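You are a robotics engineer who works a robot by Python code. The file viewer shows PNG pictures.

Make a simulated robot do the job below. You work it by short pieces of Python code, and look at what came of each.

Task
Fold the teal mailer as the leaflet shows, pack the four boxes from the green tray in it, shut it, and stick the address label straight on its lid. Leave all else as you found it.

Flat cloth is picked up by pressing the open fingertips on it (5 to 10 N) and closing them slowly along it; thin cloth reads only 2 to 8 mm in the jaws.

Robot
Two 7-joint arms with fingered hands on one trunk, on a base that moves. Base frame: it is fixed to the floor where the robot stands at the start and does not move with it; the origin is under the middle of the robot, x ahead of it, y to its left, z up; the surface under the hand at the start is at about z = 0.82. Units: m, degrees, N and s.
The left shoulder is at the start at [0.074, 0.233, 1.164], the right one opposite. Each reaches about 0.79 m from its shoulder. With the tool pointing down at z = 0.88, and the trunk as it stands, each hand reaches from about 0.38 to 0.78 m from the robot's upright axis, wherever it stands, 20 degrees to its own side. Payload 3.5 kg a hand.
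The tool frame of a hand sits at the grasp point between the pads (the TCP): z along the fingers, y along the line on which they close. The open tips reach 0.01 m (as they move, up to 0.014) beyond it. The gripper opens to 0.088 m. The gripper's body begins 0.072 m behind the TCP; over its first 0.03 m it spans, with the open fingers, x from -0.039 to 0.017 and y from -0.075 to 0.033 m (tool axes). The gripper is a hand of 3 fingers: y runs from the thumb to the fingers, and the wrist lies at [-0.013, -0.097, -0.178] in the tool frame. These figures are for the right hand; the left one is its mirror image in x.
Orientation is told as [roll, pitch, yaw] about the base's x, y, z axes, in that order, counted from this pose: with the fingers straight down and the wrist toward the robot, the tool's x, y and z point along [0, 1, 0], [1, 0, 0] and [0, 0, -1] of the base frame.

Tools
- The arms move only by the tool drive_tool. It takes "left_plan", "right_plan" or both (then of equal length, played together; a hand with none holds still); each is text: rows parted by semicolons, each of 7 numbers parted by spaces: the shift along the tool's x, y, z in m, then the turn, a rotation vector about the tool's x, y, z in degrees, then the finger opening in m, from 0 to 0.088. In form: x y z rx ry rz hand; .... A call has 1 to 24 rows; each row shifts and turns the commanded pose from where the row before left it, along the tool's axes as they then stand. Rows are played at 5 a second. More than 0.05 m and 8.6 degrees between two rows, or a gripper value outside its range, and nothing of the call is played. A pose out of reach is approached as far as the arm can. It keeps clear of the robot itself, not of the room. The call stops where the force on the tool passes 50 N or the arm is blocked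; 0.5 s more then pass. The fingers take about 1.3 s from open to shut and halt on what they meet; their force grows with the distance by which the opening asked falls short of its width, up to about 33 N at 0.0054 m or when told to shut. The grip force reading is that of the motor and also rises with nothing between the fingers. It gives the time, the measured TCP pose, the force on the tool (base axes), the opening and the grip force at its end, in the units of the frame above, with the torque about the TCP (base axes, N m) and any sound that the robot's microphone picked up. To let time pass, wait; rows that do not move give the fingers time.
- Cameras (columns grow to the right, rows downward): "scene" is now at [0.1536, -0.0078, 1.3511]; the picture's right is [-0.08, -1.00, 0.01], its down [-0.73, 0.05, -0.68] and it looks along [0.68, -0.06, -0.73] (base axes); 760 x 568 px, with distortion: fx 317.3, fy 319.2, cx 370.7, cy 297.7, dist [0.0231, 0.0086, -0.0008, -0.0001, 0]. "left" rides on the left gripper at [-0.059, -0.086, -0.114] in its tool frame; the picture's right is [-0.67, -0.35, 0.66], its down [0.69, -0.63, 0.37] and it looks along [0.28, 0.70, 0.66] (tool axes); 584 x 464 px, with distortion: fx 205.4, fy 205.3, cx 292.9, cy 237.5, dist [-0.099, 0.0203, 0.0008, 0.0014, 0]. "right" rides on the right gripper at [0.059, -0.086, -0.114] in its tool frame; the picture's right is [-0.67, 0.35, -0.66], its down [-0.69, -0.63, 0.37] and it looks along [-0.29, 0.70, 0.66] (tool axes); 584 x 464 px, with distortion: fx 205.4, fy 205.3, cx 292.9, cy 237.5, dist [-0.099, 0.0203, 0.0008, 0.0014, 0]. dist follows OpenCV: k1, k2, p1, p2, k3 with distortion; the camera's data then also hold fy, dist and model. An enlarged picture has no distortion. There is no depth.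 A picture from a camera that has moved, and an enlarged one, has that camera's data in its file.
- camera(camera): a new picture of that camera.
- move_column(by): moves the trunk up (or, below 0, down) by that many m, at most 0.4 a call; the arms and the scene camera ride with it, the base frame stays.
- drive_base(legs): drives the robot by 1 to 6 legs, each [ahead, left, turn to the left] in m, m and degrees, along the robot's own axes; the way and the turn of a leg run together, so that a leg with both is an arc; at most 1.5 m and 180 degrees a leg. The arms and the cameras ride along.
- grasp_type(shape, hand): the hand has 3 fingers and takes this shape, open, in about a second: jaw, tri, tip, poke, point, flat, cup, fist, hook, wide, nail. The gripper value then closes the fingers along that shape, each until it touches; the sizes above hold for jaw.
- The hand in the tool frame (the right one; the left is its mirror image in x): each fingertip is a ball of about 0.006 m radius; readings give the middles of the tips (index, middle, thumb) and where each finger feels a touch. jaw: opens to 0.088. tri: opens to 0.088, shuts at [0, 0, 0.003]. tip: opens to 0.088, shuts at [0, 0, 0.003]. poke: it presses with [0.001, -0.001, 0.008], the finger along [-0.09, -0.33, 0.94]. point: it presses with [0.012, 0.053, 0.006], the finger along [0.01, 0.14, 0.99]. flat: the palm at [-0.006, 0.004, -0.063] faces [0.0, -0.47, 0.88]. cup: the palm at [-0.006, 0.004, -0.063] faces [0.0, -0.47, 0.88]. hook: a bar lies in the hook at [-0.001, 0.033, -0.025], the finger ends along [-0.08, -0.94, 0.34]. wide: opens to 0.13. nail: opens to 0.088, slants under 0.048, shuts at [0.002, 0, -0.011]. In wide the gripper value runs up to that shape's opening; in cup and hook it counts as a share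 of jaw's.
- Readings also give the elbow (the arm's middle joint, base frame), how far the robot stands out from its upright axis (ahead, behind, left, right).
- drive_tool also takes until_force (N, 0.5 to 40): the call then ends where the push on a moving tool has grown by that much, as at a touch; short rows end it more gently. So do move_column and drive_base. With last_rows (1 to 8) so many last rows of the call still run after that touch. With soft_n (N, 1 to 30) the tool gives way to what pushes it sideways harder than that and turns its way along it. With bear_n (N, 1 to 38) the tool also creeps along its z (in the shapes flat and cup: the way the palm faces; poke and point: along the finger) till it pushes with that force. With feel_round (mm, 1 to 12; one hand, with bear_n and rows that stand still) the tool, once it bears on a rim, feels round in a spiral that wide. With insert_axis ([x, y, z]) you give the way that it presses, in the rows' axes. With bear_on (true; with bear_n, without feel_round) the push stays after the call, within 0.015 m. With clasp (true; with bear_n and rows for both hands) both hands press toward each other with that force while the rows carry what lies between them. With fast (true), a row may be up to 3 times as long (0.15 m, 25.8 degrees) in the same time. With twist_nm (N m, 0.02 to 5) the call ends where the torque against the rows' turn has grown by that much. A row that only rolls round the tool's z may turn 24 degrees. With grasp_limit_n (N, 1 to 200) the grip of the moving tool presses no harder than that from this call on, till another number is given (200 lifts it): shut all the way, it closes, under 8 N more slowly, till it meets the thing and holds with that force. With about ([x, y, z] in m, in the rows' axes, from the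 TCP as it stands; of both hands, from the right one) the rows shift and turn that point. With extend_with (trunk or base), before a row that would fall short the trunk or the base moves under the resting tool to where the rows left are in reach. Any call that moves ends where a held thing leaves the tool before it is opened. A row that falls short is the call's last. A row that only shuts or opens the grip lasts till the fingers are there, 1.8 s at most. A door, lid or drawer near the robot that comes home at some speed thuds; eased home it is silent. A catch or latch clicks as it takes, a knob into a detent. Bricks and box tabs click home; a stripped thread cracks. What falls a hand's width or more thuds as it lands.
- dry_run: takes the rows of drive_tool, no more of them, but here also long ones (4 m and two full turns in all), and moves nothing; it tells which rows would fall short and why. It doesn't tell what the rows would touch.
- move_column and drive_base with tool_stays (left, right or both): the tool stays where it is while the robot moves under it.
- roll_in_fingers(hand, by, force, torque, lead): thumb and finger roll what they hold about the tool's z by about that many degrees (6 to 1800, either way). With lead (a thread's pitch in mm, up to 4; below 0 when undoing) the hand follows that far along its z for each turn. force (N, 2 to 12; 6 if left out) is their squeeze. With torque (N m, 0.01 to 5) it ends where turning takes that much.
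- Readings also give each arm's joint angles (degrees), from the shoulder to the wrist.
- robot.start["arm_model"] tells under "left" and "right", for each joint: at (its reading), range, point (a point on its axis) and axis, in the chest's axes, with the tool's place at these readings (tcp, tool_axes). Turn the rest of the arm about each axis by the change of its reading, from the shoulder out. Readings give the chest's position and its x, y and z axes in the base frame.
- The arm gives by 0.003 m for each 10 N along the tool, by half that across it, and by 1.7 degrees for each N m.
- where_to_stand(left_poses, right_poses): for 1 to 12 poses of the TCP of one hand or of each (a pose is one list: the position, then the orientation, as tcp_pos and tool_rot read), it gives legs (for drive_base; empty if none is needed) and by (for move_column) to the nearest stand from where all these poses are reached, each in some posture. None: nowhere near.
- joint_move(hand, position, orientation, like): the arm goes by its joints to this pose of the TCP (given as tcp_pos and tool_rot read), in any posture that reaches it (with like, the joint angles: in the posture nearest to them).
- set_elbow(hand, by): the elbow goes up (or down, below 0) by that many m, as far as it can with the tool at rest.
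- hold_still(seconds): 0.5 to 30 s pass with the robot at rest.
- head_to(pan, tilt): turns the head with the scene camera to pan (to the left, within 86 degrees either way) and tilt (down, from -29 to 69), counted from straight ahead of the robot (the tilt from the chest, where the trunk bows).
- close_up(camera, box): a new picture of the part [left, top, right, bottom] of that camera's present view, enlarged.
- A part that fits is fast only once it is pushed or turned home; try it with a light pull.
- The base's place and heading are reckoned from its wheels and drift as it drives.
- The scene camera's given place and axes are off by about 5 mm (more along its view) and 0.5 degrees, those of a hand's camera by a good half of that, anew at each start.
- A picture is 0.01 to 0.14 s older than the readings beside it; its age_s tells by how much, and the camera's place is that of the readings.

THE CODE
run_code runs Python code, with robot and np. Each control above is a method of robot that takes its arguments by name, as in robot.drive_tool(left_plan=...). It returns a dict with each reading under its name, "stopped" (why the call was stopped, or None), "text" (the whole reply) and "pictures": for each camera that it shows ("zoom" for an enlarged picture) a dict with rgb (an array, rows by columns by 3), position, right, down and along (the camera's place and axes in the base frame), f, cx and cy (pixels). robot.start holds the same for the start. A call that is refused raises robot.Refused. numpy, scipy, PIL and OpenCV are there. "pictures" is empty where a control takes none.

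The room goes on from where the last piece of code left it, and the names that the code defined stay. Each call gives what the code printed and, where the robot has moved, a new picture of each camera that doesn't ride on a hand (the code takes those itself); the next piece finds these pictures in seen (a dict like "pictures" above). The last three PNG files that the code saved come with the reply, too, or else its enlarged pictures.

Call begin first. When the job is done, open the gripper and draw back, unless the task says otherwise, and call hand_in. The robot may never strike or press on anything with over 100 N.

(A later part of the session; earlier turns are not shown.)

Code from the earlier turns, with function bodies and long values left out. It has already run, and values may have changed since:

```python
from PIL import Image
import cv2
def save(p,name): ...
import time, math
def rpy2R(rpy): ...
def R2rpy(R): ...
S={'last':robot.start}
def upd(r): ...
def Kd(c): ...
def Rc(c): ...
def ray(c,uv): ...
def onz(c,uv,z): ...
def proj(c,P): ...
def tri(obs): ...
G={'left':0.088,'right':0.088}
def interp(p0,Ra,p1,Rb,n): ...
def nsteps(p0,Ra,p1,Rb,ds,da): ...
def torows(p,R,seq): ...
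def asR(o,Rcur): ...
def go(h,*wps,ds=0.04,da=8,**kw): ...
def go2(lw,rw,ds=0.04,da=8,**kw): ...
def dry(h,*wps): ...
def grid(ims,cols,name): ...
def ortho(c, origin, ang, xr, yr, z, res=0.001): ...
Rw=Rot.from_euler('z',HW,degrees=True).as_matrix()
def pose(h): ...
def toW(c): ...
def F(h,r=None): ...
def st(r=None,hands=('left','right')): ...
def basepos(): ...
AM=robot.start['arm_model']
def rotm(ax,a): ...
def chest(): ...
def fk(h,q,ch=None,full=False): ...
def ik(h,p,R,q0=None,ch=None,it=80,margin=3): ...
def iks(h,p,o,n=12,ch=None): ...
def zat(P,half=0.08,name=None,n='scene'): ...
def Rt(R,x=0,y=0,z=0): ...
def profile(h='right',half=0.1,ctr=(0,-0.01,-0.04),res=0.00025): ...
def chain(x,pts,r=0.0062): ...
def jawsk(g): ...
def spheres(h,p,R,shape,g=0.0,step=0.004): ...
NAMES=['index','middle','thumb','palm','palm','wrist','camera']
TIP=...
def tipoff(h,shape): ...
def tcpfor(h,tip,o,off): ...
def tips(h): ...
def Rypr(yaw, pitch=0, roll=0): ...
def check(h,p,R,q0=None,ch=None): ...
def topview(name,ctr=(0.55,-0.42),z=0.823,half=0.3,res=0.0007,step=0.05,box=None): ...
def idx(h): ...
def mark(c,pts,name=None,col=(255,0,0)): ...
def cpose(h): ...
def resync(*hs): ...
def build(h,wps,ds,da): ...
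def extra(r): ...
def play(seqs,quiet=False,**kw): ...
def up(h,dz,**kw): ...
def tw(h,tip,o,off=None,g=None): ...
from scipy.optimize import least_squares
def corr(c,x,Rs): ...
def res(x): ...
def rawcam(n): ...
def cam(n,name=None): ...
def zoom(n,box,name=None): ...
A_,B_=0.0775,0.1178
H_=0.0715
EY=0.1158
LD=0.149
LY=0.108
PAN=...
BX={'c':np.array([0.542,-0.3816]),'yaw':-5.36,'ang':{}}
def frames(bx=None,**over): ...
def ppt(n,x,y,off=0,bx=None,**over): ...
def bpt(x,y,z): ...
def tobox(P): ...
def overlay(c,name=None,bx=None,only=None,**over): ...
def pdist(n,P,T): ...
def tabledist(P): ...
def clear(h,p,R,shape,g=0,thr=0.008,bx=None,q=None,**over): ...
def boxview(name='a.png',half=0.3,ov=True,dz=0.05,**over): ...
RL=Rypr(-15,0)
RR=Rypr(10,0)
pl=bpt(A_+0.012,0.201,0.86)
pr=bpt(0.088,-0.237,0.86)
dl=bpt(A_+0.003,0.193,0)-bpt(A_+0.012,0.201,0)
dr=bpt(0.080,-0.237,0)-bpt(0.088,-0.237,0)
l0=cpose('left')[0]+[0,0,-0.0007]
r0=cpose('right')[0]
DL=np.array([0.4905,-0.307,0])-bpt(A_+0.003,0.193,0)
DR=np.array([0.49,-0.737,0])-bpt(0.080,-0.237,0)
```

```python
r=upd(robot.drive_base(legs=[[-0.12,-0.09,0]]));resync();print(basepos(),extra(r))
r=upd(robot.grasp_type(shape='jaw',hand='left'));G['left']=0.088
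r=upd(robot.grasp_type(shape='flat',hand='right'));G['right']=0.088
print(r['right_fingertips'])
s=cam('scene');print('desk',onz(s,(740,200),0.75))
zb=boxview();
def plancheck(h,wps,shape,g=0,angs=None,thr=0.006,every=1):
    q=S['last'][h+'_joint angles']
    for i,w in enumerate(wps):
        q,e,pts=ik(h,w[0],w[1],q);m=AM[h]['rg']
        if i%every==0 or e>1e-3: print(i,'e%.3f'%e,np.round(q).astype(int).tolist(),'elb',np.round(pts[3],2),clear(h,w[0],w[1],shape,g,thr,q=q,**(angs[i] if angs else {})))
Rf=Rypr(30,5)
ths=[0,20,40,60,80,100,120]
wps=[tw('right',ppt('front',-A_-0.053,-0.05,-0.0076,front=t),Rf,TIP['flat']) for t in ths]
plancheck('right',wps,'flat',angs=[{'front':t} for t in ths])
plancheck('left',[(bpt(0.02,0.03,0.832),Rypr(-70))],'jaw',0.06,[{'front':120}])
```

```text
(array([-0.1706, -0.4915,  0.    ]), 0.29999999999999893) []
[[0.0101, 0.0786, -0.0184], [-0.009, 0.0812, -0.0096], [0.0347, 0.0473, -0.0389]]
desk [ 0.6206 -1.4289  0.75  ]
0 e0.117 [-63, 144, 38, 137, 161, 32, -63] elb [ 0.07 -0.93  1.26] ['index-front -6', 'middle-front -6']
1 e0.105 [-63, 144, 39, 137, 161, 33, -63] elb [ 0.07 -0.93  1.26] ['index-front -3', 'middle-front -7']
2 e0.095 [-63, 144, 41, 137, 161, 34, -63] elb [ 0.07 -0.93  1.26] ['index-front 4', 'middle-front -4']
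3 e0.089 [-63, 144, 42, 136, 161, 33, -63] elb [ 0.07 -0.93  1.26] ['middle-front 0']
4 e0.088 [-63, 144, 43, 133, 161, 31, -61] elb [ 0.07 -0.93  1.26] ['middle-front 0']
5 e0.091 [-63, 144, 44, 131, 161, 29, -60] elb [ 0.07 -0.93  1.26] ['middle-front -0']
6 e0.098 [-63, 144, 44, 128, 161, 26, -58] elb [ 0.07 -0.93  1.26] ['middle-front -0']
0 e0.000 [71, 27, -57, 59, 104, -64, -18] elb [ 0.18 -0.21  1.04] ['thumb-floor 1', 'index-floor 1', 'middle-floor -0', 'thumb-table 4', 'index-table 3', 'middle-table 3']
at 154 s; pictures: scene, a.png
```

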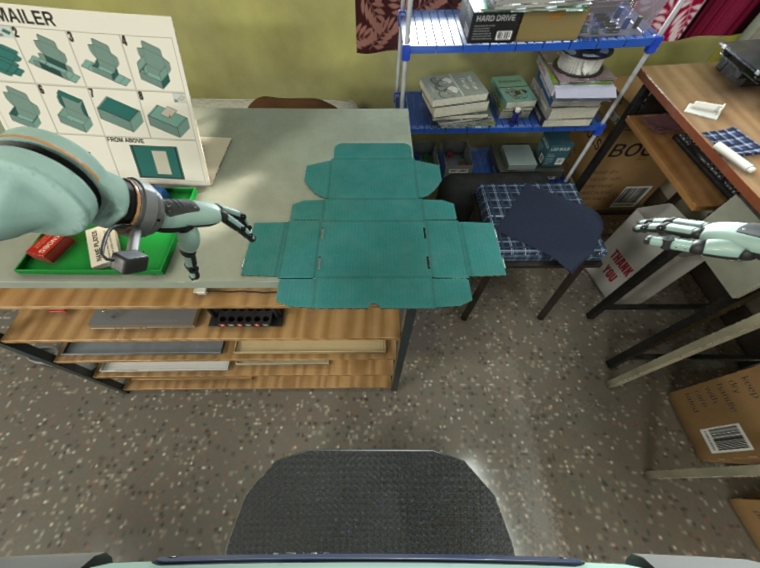

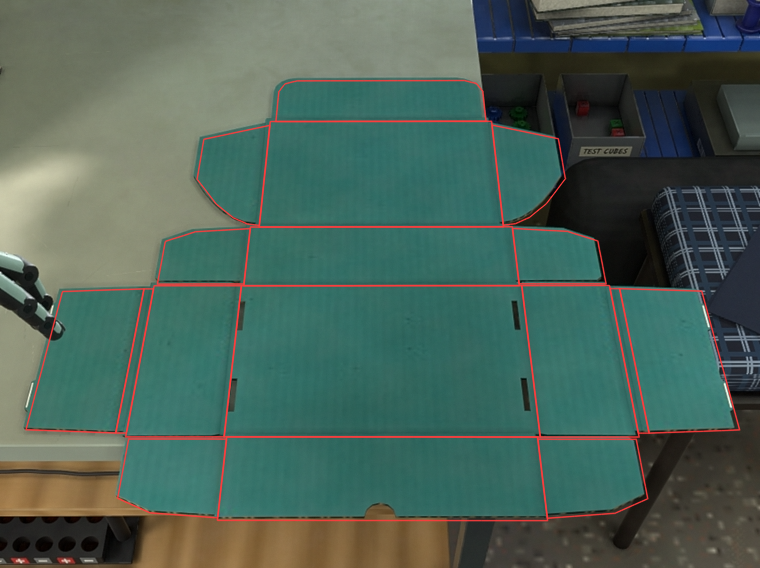

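```python
QN=[50,38,-45,100,65,-80,40]
BX['c']=np.array([0.412,-0.499])
def plancheck(h,wps,shape,g=0,angs=None,thr=0.006,every=1,q=QN):
    for i,w in enumerate(wps):
        q,e,pts=ik(h,w[0],w[1],q)
        if i%every==0 or e>1e-3: print(i,'e%.3f'%e,np.round(q).astype(int).tolist(),'elb',np.round(pts[3],2),clear(h,w[0],w[1],shape,g,thr,q=q,**(angs[i%len(angs)] if angs else {})))
def drychk(h,wps):
    seq=build(h,wps,10,170)
    t=robot.dry_run(**{h+'_plan':'; '.join(torows(*cpose(h),seq))})['text']; print(t[:600])
st()
plancheck('right',wps,'flat',angs=[{'front':t} for t in ths])
drychk('right',[tw('right',[0.23,-0.58,0.86],Rf,TIP['flat']),tw('right',[0.24,-0.55,0.80],Rf,TIP['flat'])]+wps)
```

```text
left p [ 0.2787 -0.268   0.961 ] rot [ -0.3   0.2 -39.9] F [-0.8  0.1  0. ] gap 0.0803 gf 0.1 q [58, 86, -50, 127, 94, -59, 35]
right p [ 0.2369 -0.929   0.9602] rot [-0.1  0.  19.9] F [ 0.5 -0.4  0.8] gap 0.0808 gf 0.0 q [22, 124, -41, 118, 134, -22, -17]
0 e0.000 [24, 42, -48, 131, 37, -83, 65] elb [-0.01 -0.91  0.92] ['index-front -6', 'middle-front -6']
1 e0.000 [26, 42, -47, 133, 41, -87, 66] elb [ 0.   -0.91  0.92] ['index-front -1', 'middle-front -7']
2 e0.000 [28, 42, -45, 134, 45, -91, 67] elb [ 0.01 -0.91  0.93] ['index-front 5', 'middle-front -2']
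3 e0.000 [31, 42, -44, 134, 49, -92, 68] elb [ 0.03 -0.91  0.94] ['middle-front 2']
4 e0.000 [33, 42, -42, 131, 52, -92, 67] elb [ 0.04 -0.9   0.94] ['middle-front 2']
5 e0.000 [35, 42, -42, 128, 54, -90, 65] elb [ 0.05 -0.9   0.95] ['middle-front 2']
6 e0.000 [37, 42, -41, 124, 54, -88, 62] elb [ 0.06 -0.9   0.95] ['middle-front 2']
right hand would fall short: row 1, 2, 3, 4, 5, 6, 7, 8, 9 (row 1: joint 2, 4, 5 at its end (1 is at the shoulder); short by 0.088 m and 3.0 degrees; another posture of the arm reaches the last pose; with extend_with the robot looks for a place from which the rows are in reach)
right fingertips at the last pose, as now bent (base frame): [[0.198, -0.605, 0.879], [0.212, -0.619, 0.875], [0.159, -0.59, 0.896]]
at 156 s; pictures: scene
```

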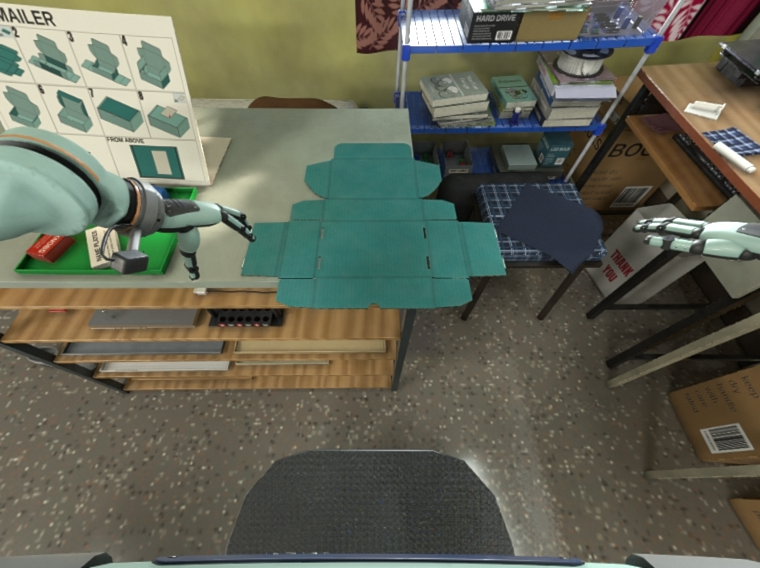

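```python
def jm(h,p,R,like=None,quiet=False):
    R=asR(R,None)
    if like is None:
        like=ik(h,np.array(p,float),R,QN)[0]
    r=upd(robot.joint_move(hand=h,position=(Rw@np.array(p,float)).tolist(),orientation=R2rpy(Rw@R).tolist(),like=[float(a) for a in like]))
    resync(h); e=extra(r)
    if e: print(e)
    if not quiet: st(r,[h])
    return r
w=tw('right',[0.26,-0.60,0.93],Rf,TIP['flat']); r=jm('right',w[0],w[1])
def hold(h,x,y,yaw,g=0.05,n=10,zf=0.8228,pitch=2):
    R=Rypr(yaw+BX['yaw'],pitch)
    r=go(h,(bpt(x,y,zf+0.022),R,g),quiet=True)
    if not r['ok']: return r
    r=go(h,(bpt(x,y,zf-0.002),R,g,5),until_force=3,quiet=True)
    r=go(h,(None,None,None,5),bear_n=n,bear_on=True)
    return r
r=go('left',(bpt(0.02,0.03,0.92),Rypr(-70,2),0.05))
r=hold('left',0.02,0.03,-70)
```

```text
right p [ 0.182  -0.6337  0.9104] rot [-0.1 -5.1 30.1] F [ 0.1 -0.2  0.2] gap 0.0808 gf 0.1 q [-64, 145, 54, 144, 35, -53, 116]
left p [ 0.4309 -0.4702  0.9196] rot [ -0.4  -1.6 -70.4] F [ 0.2 -0.5  0. ] gap 0.05 gf 0.0 q [76, 34, -55, 69, 108, -70, -9]
['left_touch: [-, -, [-0.0028, -0.0365, 0.0104]]', "stopped in row 4 (left hand): the force on the tool changed by as much as was asked; the commanded pose now lies on the row's line, as far along as the tool got"]
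['left_mean force: [0.39, 0.98, 8.64]', 'left_still pressing with: 10', 'left_touch: [-, -, [-0.0032, -0.0357, 0.0102]]', 'right_mean force: [0.06, 0.14, -0.04]']
left p [ 0.4317 -0.4695  0.8339] rot [  0.1  -1.8 -69.9] F [ 0.9  1.  11.1] gap 0.0506 gf 0.1 q [69, 28, -55, 61, 103, -63, -19]
at 167 s; pictures: scene
```

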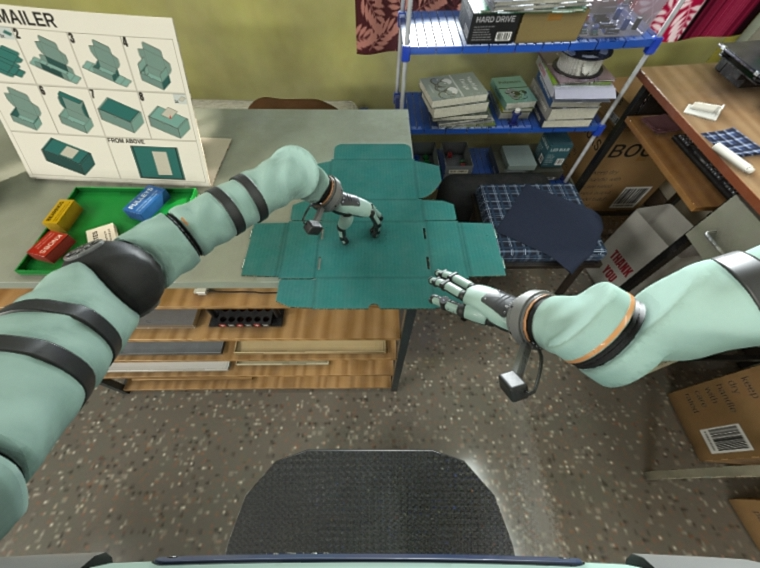

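```python
print(S['last']['left_fingertips'])
for yaw,pit,roll in ((30,15,0),(45,10,0),(45,10,-15),(60,5,-25),(50,15,-20)):
    Rf=Rypr(yaw,pit,roll);print(yaw,pit,roll)
    ths=[0,60,120]
    wps=[tw('right',[0.235,-0.55,0.80],Rf,TIP['flat'])]+[tw('right',ppt('front',-A_-0.053,-0.05,-0.0076,front=t),Rf,TIP['flat']) for t in ths]
    plancheck('right',wps,'flat',angs=[{'front':t} for t in [0]+ths])
```

```text
[[-0.0047, 0.0311, 0.0031], [0.0091, 0.0312, 0.0035], [0.0005, -0.032, 0.0028]]
30 15 0
0 e0.000 [8, 41, -50, 132, 11, -65, 59] elb [-0.09 -0.91  0.9 ] []
1 e0.000 [16, 41, -47, 128, 20, -66, 58] elb [-0.05 -0.91  0.9 ] ['index-front -6', 'middle-front -5']
2 e0.000 [22, 42, -43, 133, 31, -76, 60] elb [-0.02 -0.91  0.92] ['middle-front 0']
3 e0.000 [29, 41, -41, 124, 37, -72, 57] elb [ 0.02 -0.9   0.93] ['middle-front -0']
45 10 0
0 e0.000 [14, 50, -45, 131, 36, -58, 38] elb [-0.06 -0.95  0.93] []
1 e0.000 [22, 50, -45, 126, 44, -58, 37] elb [-0.02 -0.94  0.94] ['index-front -6', 'middle-front -6']
2 e0.000 [29, 52, -42, 129, 53, -65, 41] elb [ 0.01 -0.95  0.97] ['middle-front 0']
3 e0.000 [37, 51, -42, 119, 60, -62, 36] elb [ 0.05 -0.93  0.98] ['middle-front -0']
45 10 -15
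0 e0.000 [15, 48, -52, 133, 19, -67, 44] elb [-0.05 -0.94  0.93] []
1 e0.000 [23, 48, -50, 129, 27, -67, 42] elb [-0.02 -0.93  0.94] ['index-front -3', 'middle-front -5']
2 e0.000 [30, 49, -46, 132, 39, -75, 44] elb [ 0.01 -0.93  0.96] ['middle-front 0']
3 e0.000 [37, 49, -46, 123, 45, -70, 39] elb [ 0.05 -0.92  0.97] ['middle-front -0']
60 5 -25
0 e0.000 [20, 53, -53, 133, 25, -63, 27] elb [-0.03 -0.95  0.95] []
1 e0.000 [28, 52, -52, 128, 33, -62, 25] elb [ 0.   -0.95  0.96] ['index-front -1', 'middle-front -6']
2 e0.000 [35, 55, -49, 130, 44, -68, 26] elb [ 0.03 -0.95  0.99] ['middle-front 0']
3 e0.000 [42, 54, -49, 121, 50, -64, 21] elb [ 0.06 -0.94  1.  ] ['middle-front -0']
50 15 -20
0 e0.000 [11, 49, -50, 130, 12, -52, 32] elb [-0.07 -0.94  0.93] []
1 e0.000 [20, 50, -49, 126, 20, -52, 31] elb [-0.03 -0.94  0.94] ['index-front -1', 'middle-front -6']
2 e0.000 [27, 53, -47, 130, 31, -59, 33] elb [-0.   -0.95  0.96] ['middle-front 0']
3 e0.000 [35, 52, -47, 121, 37, -55, 29] elb [ 0.04 -0.94  0.98] ['middle-front -0']
at 167 s; pictures: none, as the robot has not moved
```

```python
def level(h):
    t=np.array(S['last'][h+'_fingertips']);p,R=cpose(h);W=t@R.T
    f=W[:2,2].min();dy=t[:2,1].mean()-t[2,1]
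    return Rt(R,x=np.degrees((f-W[2,2])/dy))
r=go('left',(None,level('left'),None,1),(None,None,None,5),bear_n=10,bear_on=True)
Rf=Rypr(45,12,-12)
w=tw('right',[0.32,-0.68,0.92],Rf,TIP['flat']); q=ik('right',w[0],w[1],QN);print(q[0],q[1])
r=jm('right',w[0],w[1],like=q[0])
```

```text
['left_mean force: [1.29, 0.86, 9.0]', 'left_still pressing with: 10', 'left_touch: [-, [0.0058, 0.031, 0.0099], [-0.0029, -0.0359, 0.0103]]', 'right_mean force: [-0.09, -0.1, 0.12]']
left p [ 0.4322 -0.4704  0.8329] rot [  0.   -0.7 -69.8] F [ 1.2  1.7 10.9] gap 0.0502 gf 0.1 q [70, 27, -56, 60, 103, -64, -18]
[ 16.9871  75.5217 -23.6092 130.9509  63.4034 -47.4651  20.9194] 9.45832259437908e-06
['left_still pressing with: 10', 'left_touch: [-, -, [-0.0036, -0.0352, 0.0103]]']
right p [ 0.2613 -0.7355  0.8889] rot [-12.1 -11.8  47.5] F [0.1 0.1 0. ] gap 0.0808 gf 0.0 q [17, 76, -24, 132, 63, -46, 22]
at 171 s; pictures: scene
```

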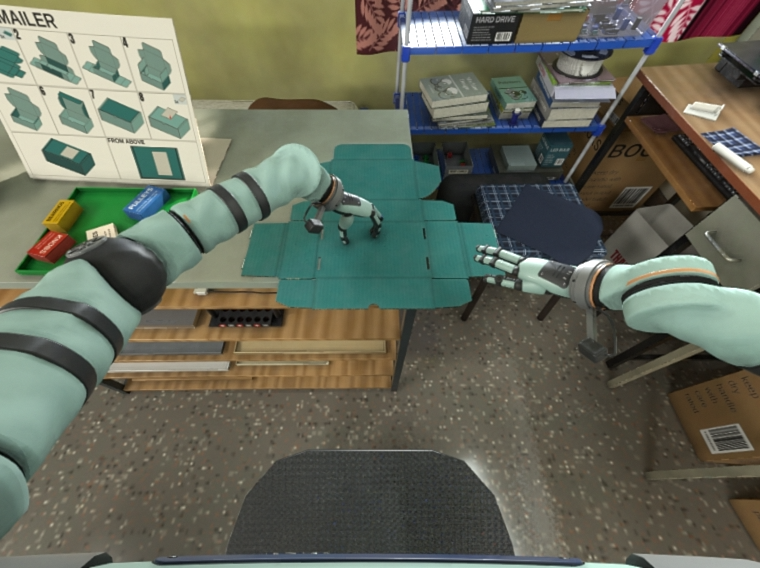

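```python
TF=np.array(S['last']['right_fingertips'][1]);print(TF)
def fw(t,rho=0.053): return tw('right',ppt('front',-A_-rho,-0.04,-0.0076,front=t),Rf,TF)
w0=[tw('right',[0.30,-0.60,0.86],Rf,TF),tw('right',[0.245,-0.55,0.845],Rf,TF),tw('right',[0.245,-0.54,0.795],Rf,TF),tw('right',[0.282,-0.539,0.795],Rf,TF)]
drychk('right',w0+[fw(t) for t in (0,40,80,120)])
r=go('right',*w0,ds=0.025)
if r['ok']:
    r=go('right',*[fw(t) for t in range(0,46,9)],ds=0.008)
    zb=boxview(front=45,half=0.25)
```

```text
[-0.009   0.0885 -0.016 ]
every row is in reach
right fingertips at the last pose, as now bent (base frame): [[0.194, -0.598, 0.87], [0.212, -0.609, 0.871], [0.15, -0.593, 0.877]]
['left_still pressing with: 10', 'left_touch: [-, [0.0072, 0.0301, 0.0102], [-0.0031, -0.0351, 0.0082]]']
right p [ 0.2217 -0.5969  0.7601] rot [-12.2 -11.8  47.5] F [-0.3  0.   0.1] gap 0.0808 gf 0.0 q [15, 41, -44, 124, 27, -60, 30]
['left_still pressing with: 10', 'left_touch: [-, -, [-0.0031, -0.036, 0.0091]]', 'right_touch: [-, [-0.0133, 0.0812, -0.0315], -]']
right p [ 0.232  -0.5964  0.8169] rot [-12.1 -11.6  47.7] F [-3.  -2.2 -2.7] gap 0.0808 gf 0.0 q [20, 42, -40, 131, 37, -72, 34]
at 178 s; pictures: scene, a.png
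```

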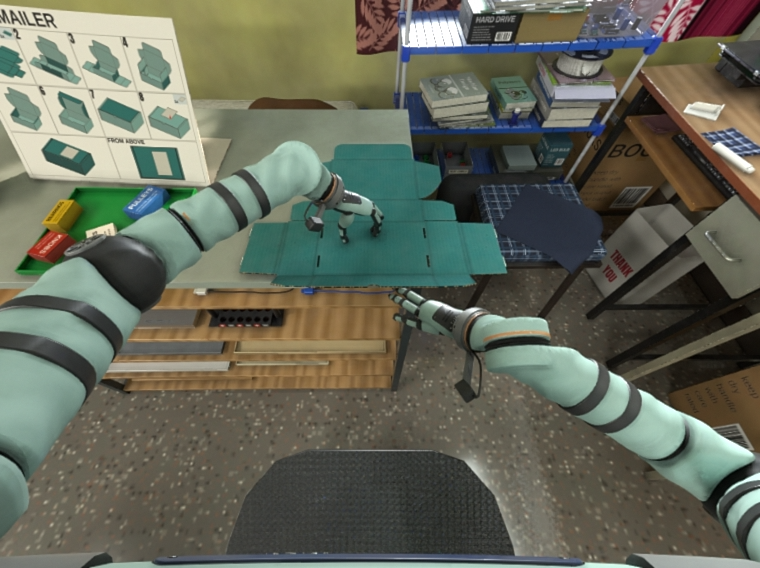

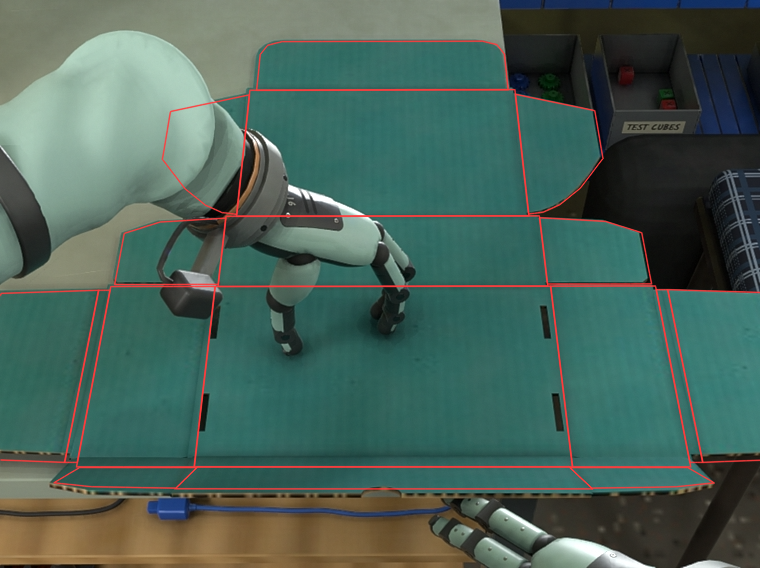

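```python
r=go('left',(None,None,None,5),bear_n=16,bear_on=True)
for t in (60,75,90,100):
    r=go('right',fw(t-7),fw(t),ds=0.008,quiet=True); print(t,F('right'),r.get('right_touch'),tobox(tips('right')[1]))
z1=boxview('a.png',front=100,half=0.22)
r=go('right',fw(80),fw(60),fw(45),ds=0.008)
z2=boxview('b.png',front=70,half=0.22)
```

```text
['left_mean force: [2.36, -0.79, 13.85]', 'left_still pressing with: 16', 'left_touch: [-, -, [-0.0033, -0.0358, 0.01]]', 'right_mean force: [-1.9, -0.59, -4.69]', 'right_touch: [-, [-0.012, 0.0913, -0.0205], -]']
left p [ 0.4326 -0.4715  0.8342] rot [  0.   -0.4 -70. ] F [ 2.  -1.  13.9] gap 0.0507 gf 0.0 q [70, 27, -56, 60, 103, -64, -18]
60 [-3.9969 -1.7334 -5.5   ] [None, [-0.0119, 0.0918, -0.0126], None] [-0.1122 -0.0402  0.8579]
75 [-2.4458 -1.3409 -2.9   ] [None, [-0.0127, 0.0985, -0.0203], None] [-0.0999 -0.0375  0.875 ]
90 [-3.0322  0.1611 -1.5   ] [None, [-0.0122, 0.1, -0.0221], None] [-0.0858 -0.0354  0.8806]
100 [-3.0824  0.7673  0.6   ] [None, [-0.0119, 0.0975, -0.019], None] [-0.0772 -0.0358  0.8805]
['left_still pressing with: 16', 'left_touch: [-, -, [-0.0039, -0.0365, 0.0094]]']
right p [ 0.231  -0.5958  0.819 ] rot [-12.3 -11.6  47.5] F [-0.2  0.   0.2] gap 0.0808 gf 0.0 q [20, 42, -40, 132, 37, -72, 35]
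at 185 s; pictures: scene, a.png, b.png
```

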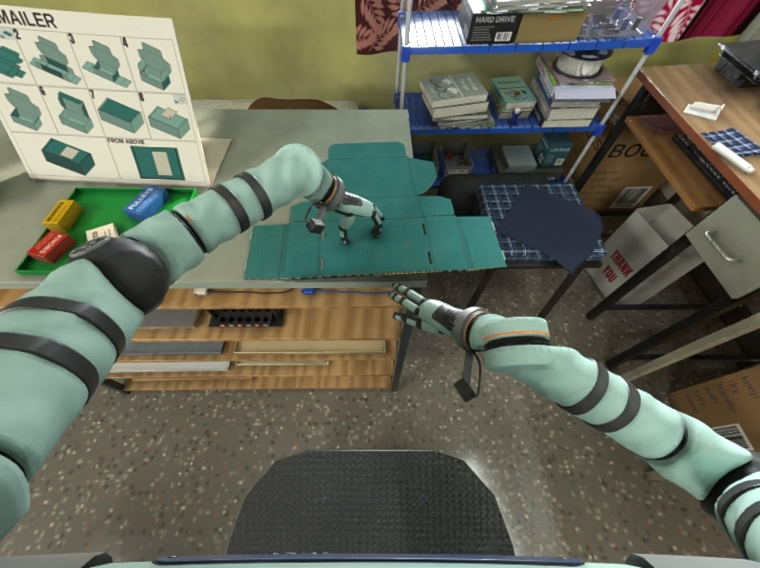

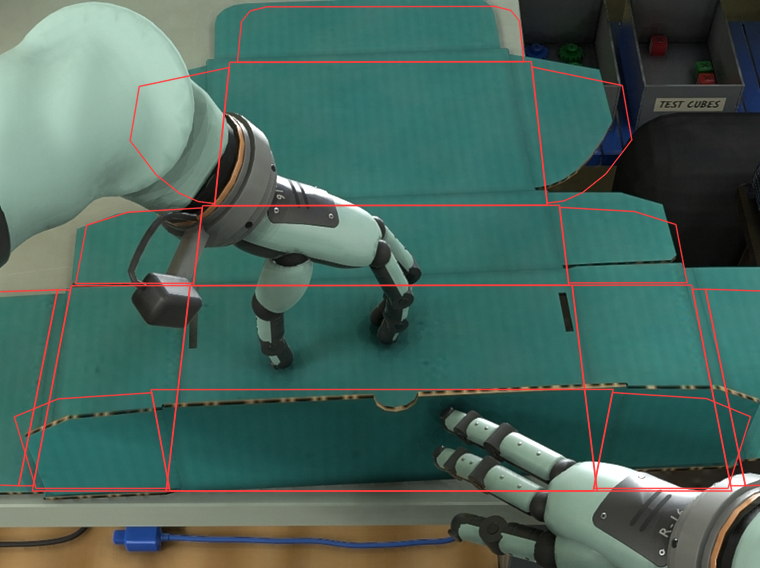

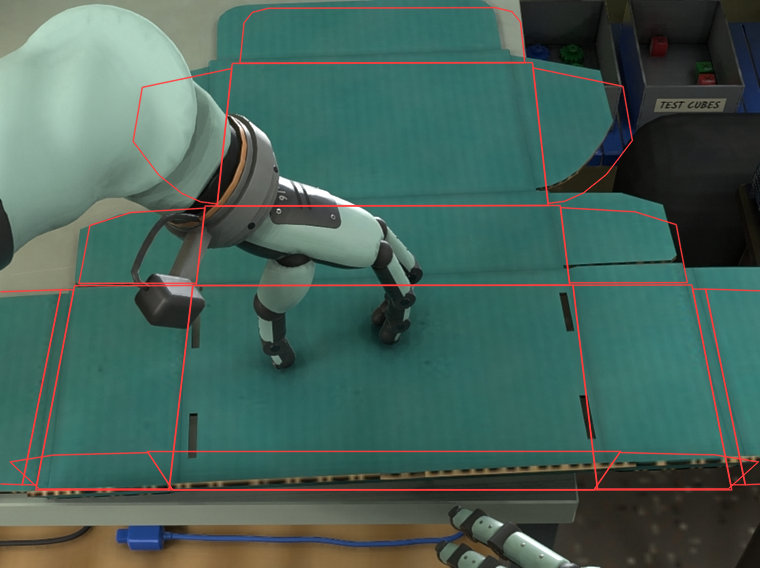

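```python
def fit(obs,free=('c','yaw'),apply=True,prior=None):
    # obs: (cam, panel, x, y, uv[, off])
    def mk(x):
        bx={'c':BX['c'].copy(),'yaw':BX['yaw'],'ang':dict(BX['ang'])};i=0
        for f in free:
            if f=='c': bx['c']=bx['c']+x[i:i+2]*0.001;i+=2
            elif f=='yaw': bx['yaw']+=x[i];i+=1
            else: bx['ang'][f]=bx['ang'].get(f,0)+x[i];i+=1
        return bx
    n=sum(2 if f=='c' else 1 for f in free)
    def res(x):
        bx=mk(x);T=frames(bx);o=[]
        for ob in obs:
            c,pn,a,b,uv=ob[:5];P=T[pn][1]+T[pn][0]@np.array([a,b,ob[5] if len(ob)>5 else 0])
            o+=list((proj(c,P)[0]-uv)/c['f']*np.linalg.norm(P-c['position'])*1000)
        return np.r_[o,x*0.01]
    s=least_squares(res,np.zeros(n),diff_step=None,x_scale=1.0);bx=mk(s.x)
    print('fit',bx['c'],round(bx['yaw'],1),{k:round(v,1) for k,v in bx['ang'].items()},'res',np.round(s.fun[:-n],1))
    if apply: BX.update(bx)
SX,SY=0.0407,0.1125
BX['ang']['front']=55
fit([(z2,'floor',SX,-SY,(567,312),0.001),(z2,'floor',-SX,-SY,(588,417),0.001),(z2,'floor',-SX,SY,(193,436),0.001),(z2,'front',-A_-H_,EY,(151,489))],('c','yaw','front'))
p,R=cpose('left')
r=go('left',(None,Rt(R,x=3),None,2),(None,None,None,6),bear_n=16,bear_on=True)
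print(tips('left'))
```

```text
fit [ 0.4184 -0.5001] 2.5 {'front': np.float64(54.1)} res [-0.4  1.2 -1.9  1.4 -2.1 -1.7  4.4 -0.2]
['left_mean force: [-0.16, 0.75, 16.5]', 'left_still pressing with: 16', 'left_touch: [[-0.0081, 0.0318, 0.0086], [0.0084, 0.0301, 0.0104], -]', 'right_mean force: [0.11, 0.01, 0.17]']
left p [ 0.4316 -0.4705  0.8322] rot [  0.    1.  -70.2] F [-1.3  3.4 16.2] gap 0.0485 gf 0.0 q [71, 26, -57, 58, 103, -66, -18]
[[ 0.4375 -0.5005  0.8286]
 [ 0.4498 -0.4962  0.8284]
 [ 0.4207 -0.4401  0.8308]]
at 187 s; pictures: scene
```

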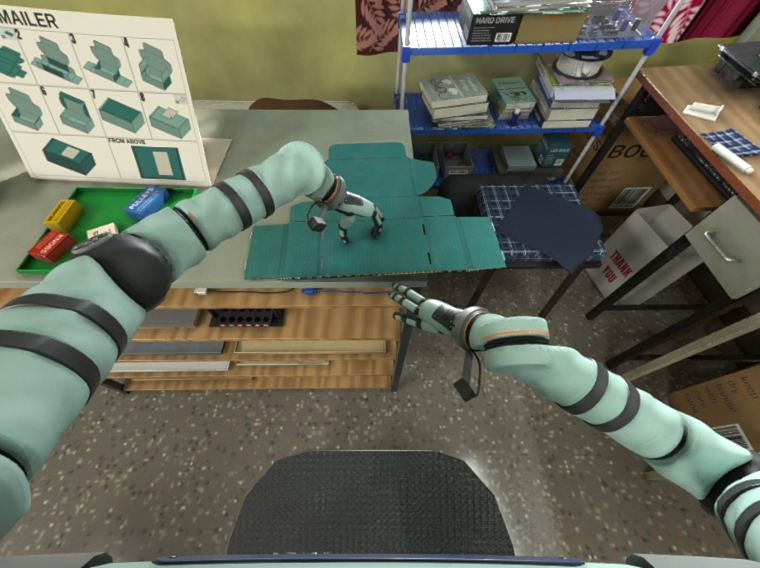

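```python
p,R=cpose('left')
r=go('left',(None,Rt(R,x=-1.3),None,1),(None,None,None,5),bear_n=16,bear_on=True)
TF=np.array(S['last']['right_fingertips'][1]);print(TF)
def fw(t,rho=0.052): return tw('right',ppt('front',-A_-rho,-0.012,-0.0076,front=t),Rf,TF)
r=go('right',fw(45),ds=0.02,quiet=True)
for t in (70,90,110,125):
    r=go('right',fw(t-14),fw(t-7),fw(t),ds=0.008,quiet=True); print(t,F('right'),r.get('right_touch'),tobox(tips('right')[1]))
z1=boxview('a.png',front=125,half=0.22)
r=go('right',fw(110),fw(95),fw(80),fw(60),ds=0.008)
z2=boxview('b.png',front=90,half=0.22)
```

```text
['left_mean force: [-0.54, 2.92, 15.66]', 'left_still pressing with: 16', 'left_touch: [-, [0.0068, 0.0298, 0.0084], [-0.0035, -0.0373, 0.0089]]', 'right_mean force: [0.05, -0.09, 0.0]']
left p [ 0.4335 -0.4704  0.8327] rot [  0.4   0.1 -70.1] F [-0.9  0.3 15.7] gap 0.0521 gf 0.1 q [71, 26, -56, 59, 102, -64, -18]
[-0.0096  0.0888 -0.0159]
70 [-2.4014  0.1144 -0.4   ] [None, [-0.0111, 0.0933, -0.0114], None] [-0.1037 -0.0136  0.8654]
90 [-3.5636 -0.5923 -1.9   ] [None, [-0.0109, 0.0961, -0.0156], None] [-0.0855 -0.0113  0.8732]
110 [-3.3254  0.9121  0.    ] [None, [-0.014, 0.0974, -0.0192], None] [-0.067  -0.0097  0.877 ]
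125 [-4.0273  0.4251  1.4   ] [None, [-0.012, 0.0958, -0.0165], None] [-0.0554 -0.0104  0.87  ]
['left_still pressing with: 16', 'left_touch: [[-0.0095, 0.0331, 0.0098], [0.0073, 0.0302, 0.0099], [-0.0037, -0.0354, 0.0095]]']
right p [ 0.2492 -0.5736  0.8262] rot [-12.5 -11.6  47.4] F [-0.4  0.2 -0.6] gap 0.0808 gf 0.0 q [24, 38, -41, 128, 38, -76, 36]
at 197 s; pictures: scene, a.png, b.png
```

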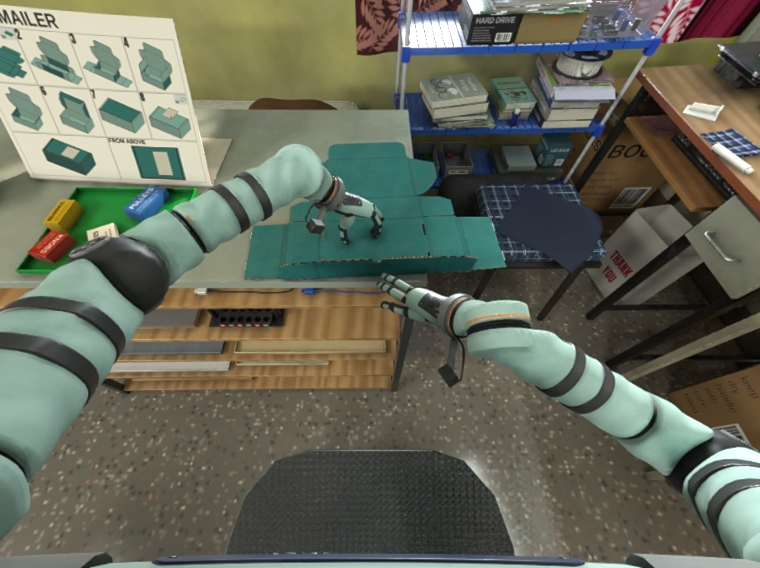

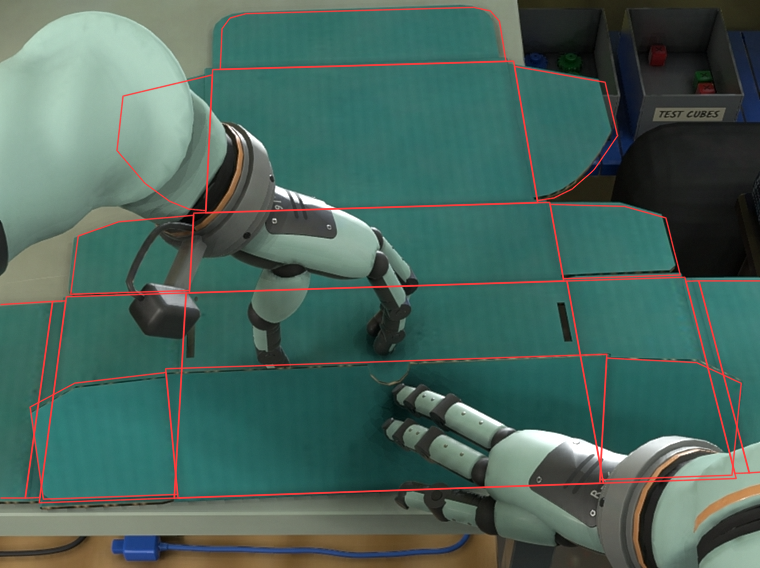

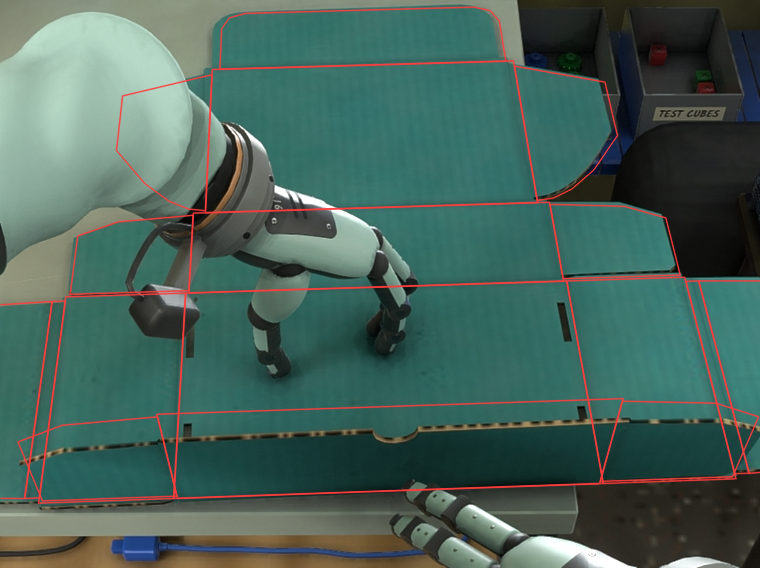

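```python
fit([(z2,'front',-A_-H_,EY,(160,441)),(z2,'front',-A_-H_,-EY,(630,421))],('front',))
def fw(t,rho=0.048): return tw('right',ppt('front',-A_-rho,-0.016,-0.0076,front=t),Rf,TF)
r=go('right',fw(75),fw(90),fw(105),fw(115),ds=0.01,quiet=True)
for t in (130,142):
    r=go('right',fw(t-6),fw(t),ds=0.008,quiet=True); print(t,F('right'),r.get('right_touch'),tobox(tips('right')[1]))
z1=boxview('a.png',front=140,half=0.22)
r=go('right',fw(125),fw(110),fw(95),fw(80),fw(65),ds=0.008)
z2=boxview('b.png',front=90,half=0.22)
```

```text
fit [ 0.4184 -0.5001] 2.5 {'front': np.float64(78.1)} res [-2.4 -0.9 -1.7  1.1]
130 [-4.7059  0.2533  0.9   ] [None, [-0.012, 0.0951, -0.0156], None] [-0.0536 -0.0139  0.8662]
142 [-4.9232 -0.1111  2.8   ] [None, [-0.0106, 0.0935, -0.0153], None] [-0.0465 -0.0145  0.8608]
['left_still pressing with: 16', 'left_touch: [[-0.0085, 0.0332, 0.0102], [0.0071, 0.0311, 0.0101], [-0.0032, -0.037, 0.0099]]']
right p [ 0.254  -0.5792  0.8261] rot [-12.2 -12.   47.5] F [-0.4  0.5  0.8] gap 0.0808 gf 0.1 q [24, 39, -40, 128, 39, -74, 35]
at 203 s; pictures: scene, a.png, b.png
```

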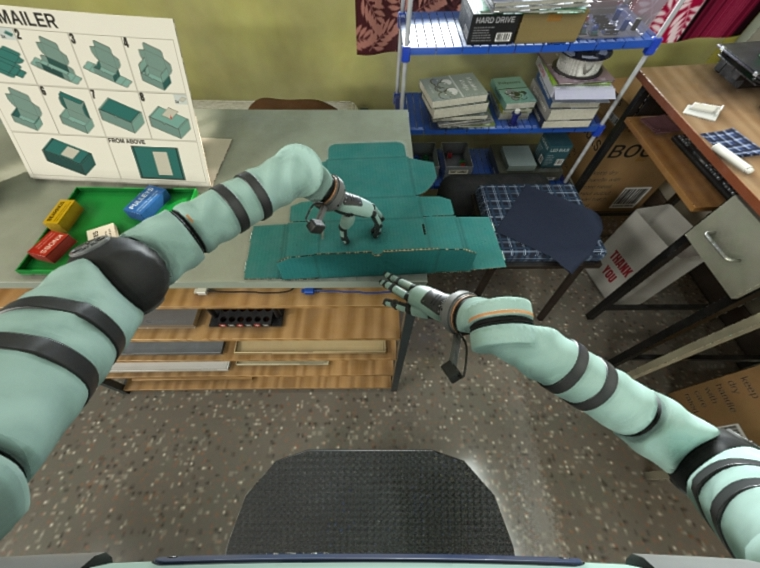

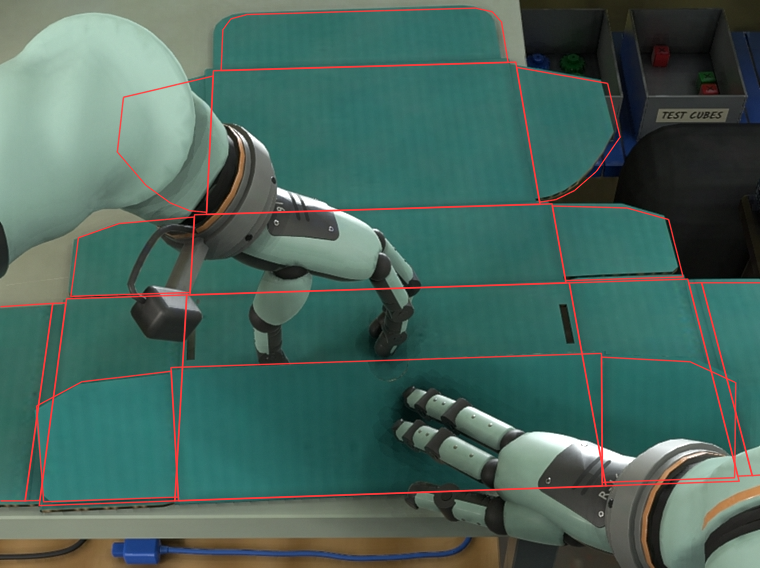

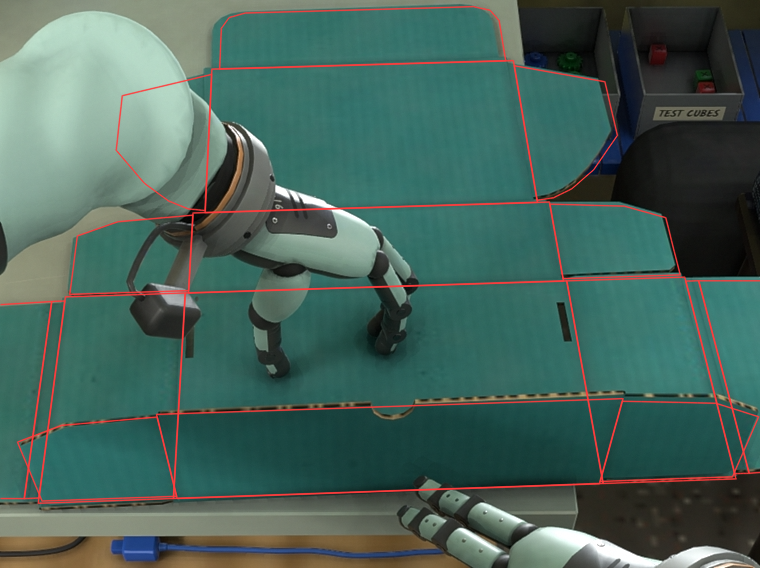

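```python
BX['ang']['front']=91
r=go('right',tw('right',[0.27,-0.60,0.90],Rf,TF),tw('right',[0.33,-0.76,0.96],Rf,TF),quiet=True)
resync('left');r=up('left',0.10,quiet=True)
r=go('left',([0.33,-0.33,0.96],Rypr(-60)),quiet=True)
r=upd(robot.drive_base(legs=[[0.11,0,0]]));resync();print(basepos(),extra(r))
r=upd(robot.grasp_type(shape='point',hand='right'));r=upd(robot.grasp_type(shape='point',hand='left'))
TP={h:tipoff(h,'point') for h in('left','right')}
def bw(t,R,rho=0.10,y=-0.09): return tw('right',ppt('back',A_+rho,y,-0.0076,back=t),R,TP['right'])
keys=[(0,90,72,-0.125),(20,95,72,-0.11),(45,105,62,-0.09),(90,112,35,-0.07),(140,100,20,-0.06)]
wps=[bw(t,Rypr(a+BX['yaw'],b),y=y) for t,a,b,y in keys]
plancheck('right',wps,'point',angs=[{'back':k[0]} for k in keys],q=[60,50,-45,70,100,-40,-20])
for pit in (20,28):
  for yaw in (-90,-75):
    plancheck('left',[tw('left',bpt(-0.035,0.04,0.829),Rypr(yaw,pit),TP['left'])],'point',angs=[{'back':140}],q=[60,50,-45,70,100,-40,-20])
zb=boxview()
```

```text
(array([-0.0579, -0.4933,  0.    ]), 0.09999999999999964) []
0 e0.155 [59, 16, -7, 6, 161, -123, -78] elb [ 0.24 -0.77  0.96] ['forearm-inR -22', 'index-wingR -4']
1 e0.145 [62, 16, -3, 6, 161, -128, -71] elb [ 0.25 -0.77  0.97] ['index-lid 0', 'forearm-inR -20', 'index-wingR -2']
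2 e0.124 [68, 17, -7, 6, 161, -136, -61] elb [ 0.27 -0.77  1.  ] ['index-lid -0', 'index-wingR 1']
3 e0.036 [78, 18, 11, 6, 124, -139, -60] elb [ 0.3  -0.75  1.05] ['index-lid -0']
4 e0.061 [77, 17, -1, 5, 123, -133, -60] elb [ 0.31 -0.74  1.08] ['index-lid -0']
0 e0.000 [43, 46, -47, 93, 123, -60, -50] elb [ 0.19 -0.08  0.98] ['index-floor -0', 'middle-lid 4', 'palm-lid -8', 'thumb-wingL 3', 'wrist-wingL -2', 'palm-wingL -15', 'index-table 3']
0 e0.000 [39, 52, -51, 106, 101, -40, -31] elb [ 0.16 -0.05  0.99] ['index-floor -0', 'palm-lid 4', 'wrist-wingL -7', 'palm-wingL -1', 'index-table 3']
0 e0.000 [38, 42, -42, 88, 130, -62, -60] elb [ 0.17 -0.08  0.96] ['thumb-floor 6', 'index-floor -0', 'middle-floor -2', 'palm-lid 1', 'palm-wingL -5', 'index-table 3', 'middle-table 1']
0 e0.000 [32, 48, -44, 102, 112, -39, -49] elb [ 0.14 -0.06  0.96] ['thumb-floor 6', 'index-floor -0', 'middle-floor -2', 'middle-outL 6', 'camera-earFL 5', 'wrist-earFL 3', 'palm-earFL 4', 'index-table 3', 'middle-table 1']
at 212 s; pictures: scene, a.png
```

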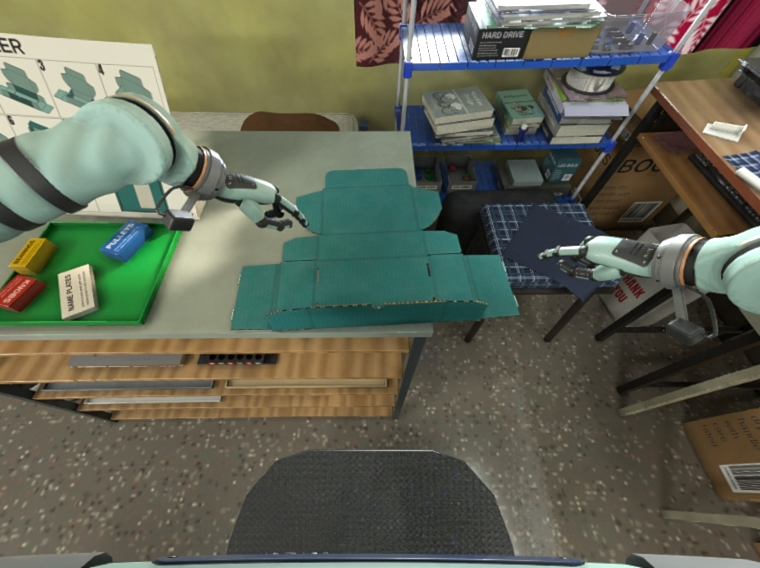

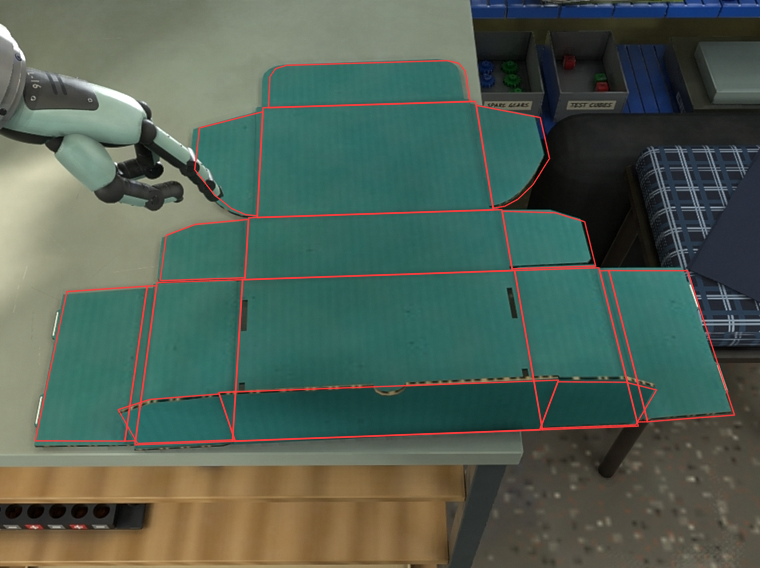

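```python
SEEDS=[QN,[60,50,-45,70,100,-40,-20],[50,60,-40,90,120,-60,-50],[40,40,-40,80,140,-60,-80],[70,30,-30,70,120,-90,-20],[20,40,-40,110,20,-50,40],[30,60,-40,90,-20,-30,30],[70,60,-55,120,100,-100,110],[30,40,-20,70,90,40,-90]]
def margin(h,q): m=AM[h]['rg']; return np.minimum(q-m[:,0],m[:,1]-q).min()
def bestik(h,p,R,q0=None,ch=None):
    if q0 is not None:
        q,e,pts=ik(h,p,R,q0,ch)
        if e<1e-3 and margin(h,q)>4: return q,e,pts
    best=None
    for s_ in SEEDS:
        q,e,pts=ik(h,p,R,s_,ch,it=50)
        sc_=e*1e5*(e>1e-3)-min(margin(h,q),30)+(0.1*np.abs(q-(q0 if q0 is not None else QN)).max())
        if best is None or sc_<best[0]: best=(sc_,q,e,pts)
    return best[1:]
def plancheck(h,wps,shape,g=0,angs=None,thr=0.006,q=None,shift=(0,0,0)):
    cp,cR=chest();ch=(cp+np.array(shift),cR)
    for i,w in enumerate(wps):
        q,e,pts=bestik(h,w[0],w[1],q,ch)
        a=(angs[i%len(angs)] if angs else {})
        cl=clear(h,w[0],w[1],shape,g,thr,**a)
        fa=np.linspace(pts[5],pts[3],12);T=frames(**a)
        for n in list(PAN)+['table']:
            d=((tabledist(fa) if n=='table' else pdist(n,fa,T))-0.05).min()
            if d<thr: cl.append('forearm-%s %.0f'%(n,d*1000))
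        print(i,'e%.3f'%e,np.round(q).astype(int).tolist(),'elb',np.round(pts[3],2),cl)
s=cam('scene');print('chair legs',onz(s,(468,341),0),onz(s,(546,340),0),'table leg',onz(s,(400,416),0))
for sh in ((0,0,0),(0.07,0,0),(0.07,0,-0.1)):
    print(sh);plancheck('right',wps,'point',angs=[{'back':k[0]} for k in keys],shift=sh)
```

```text
chair legs [ 0.6744 -0.932   0.    ] [ 0.6811 -1.2852  0.    ] table leg [ 0.3473 -0.6066  0.    ]
(0, 0, 0)
0 e0.137 [61, 28, -59, 20, -30, 101, 26] elb [ 0.27 -0.76  1.  ] ['index-wingR -4']
1 e0.129 [54, 18, -9, 24, 159, -110, -74] elb [ 0.27 -0.76  0.99] ['index-lid 0', 'index-wingR -2', 'forearm-inR -18']
2 e0.107 [73, 30, -92, 24, -14, 108, 26] elb [ 0.29 -0.75  1.03] ['index-lid -0', 'index-wingR 1']
3 e0.036 [72, 25, -34, 25, 161, -124, -61] elb [ 0.31 -0.74  1.07] ['index-lid -0']
4 e0.000 [53, 40, -36, 74, 139, -94, -49] elb [ 0.23 -0.87  1.  ] ['index-lid -0']
(0.07, 0, 0)
0 e0.091 [60, 22, -81, 9, -19, 118, 15] elb [ 0.32 -0.81  0.98] ['index-wingR -4']
1 e0.076 [60, 30, -79, 25, -17, 106, 21] elb [ 0.33 -0.77  0.98] ['index-lid 0', 'index-wingR -2', 'forearm-inR 3']
2 e0.062 [57, 19, -6, 24, 160, -131, -59] elb [ 0.35 -0.76  1.01] ['index-lid -0', 'index-wingR 1']
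3 e0.000 [60, 24, -16, 43, 154, -133, -45] elb [ 0.34 -0.79  1.  ] ['index-lid -0']
4 e0.000 [35, 31, -14, 94, 128, -110, -30] elb [ 0.24 -0.86  0.93] ['index-lid -0']
(0.07, 0, -0.1)
0 e0.046 [54, 18, 7, 25, 159, -122, -63] elb [ 0.34 -0.78  0.9 ] ['index-wingR -4', 'forearm-inR -17']
1 e0.044 [58, 17, 11, 24, 160, -131, -53] elb [ 0.35 -0.77  0.92] ['index-lid 0', 'index-wingR -2', 'forearm-inR -18']
2 e0.030 [65, 18, 11, 23, 161, -144, -39] elb [ 0.37 -0.76  0.96] ['index-lid -0', 'index-wingR 1']
3 e0.000 [62, 23, -3, 56, 159, -144, -19] elb [ 0.34 -0.79  0.91] ['index-lid -0']
4 e0.000 [42, 25, -2, 101, 140, -132, -2] elb [ 0.27 -0.83  0.84] ['index-lid -0']
at 212 s; pictures: none, as the robot has not moved
```

```python
fit([(zb,'floor',SX,-SY,(512,303),0.001),(zb,'floor',SX,SY,(244,315),0.001),(zb,'front',-A_-H_,EY,(220,394)),(zb,'front',-A_-H_,-EY,(558,378)),(zb,'inR',-0.071,-0.2673,(731,414)),(zb,'inL',-0.071,0.2673,(36,444))],('c','yaw','front'))
r=upd(robot.grasp_type(shape='jaw',hand='left'));G['left']=0.088
Rg=Rypr(BX['yaw'],0)
pg=ppt('front',-A_-0.04,0.035,0)
print(pg)
plancheck('left',[(pg+[0,0,0.07],Rg),(pg,Rg)],'jaw',0.04,q=S['last']['left_joint angles'])
drychk('left',[(pg+[0,0,0.07],Rg),(pg,Rg)])
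```

```text
fit [ 0.4177 -0.4995] 3.0 {'front': np.float64(91.5)} res [ 0.6  0.4  0.6 -0.3 -1.3 -0.4 -0.2  0.3  1.9 -1.3 -1.8  0.1]
[ 0.3395 -0.4686  0.8615]
0 e0.000 [84, 36, -75, 128, 91, -129, 154] elb [ 0.3  -0.18  1.11] []
1 e0.000 [73, 33, -79, 124, 75, -125, 148] elb [ 0.29 -0.18  1.05] []
every row is in reach
left fingertips at the last pose, as now bent (base frame): [[0.263, -0.553, 0.86], [0.264, -0.539, 0.858], [0.167, -0.53, 0.86]]
at 213 s; pictures: scene
```

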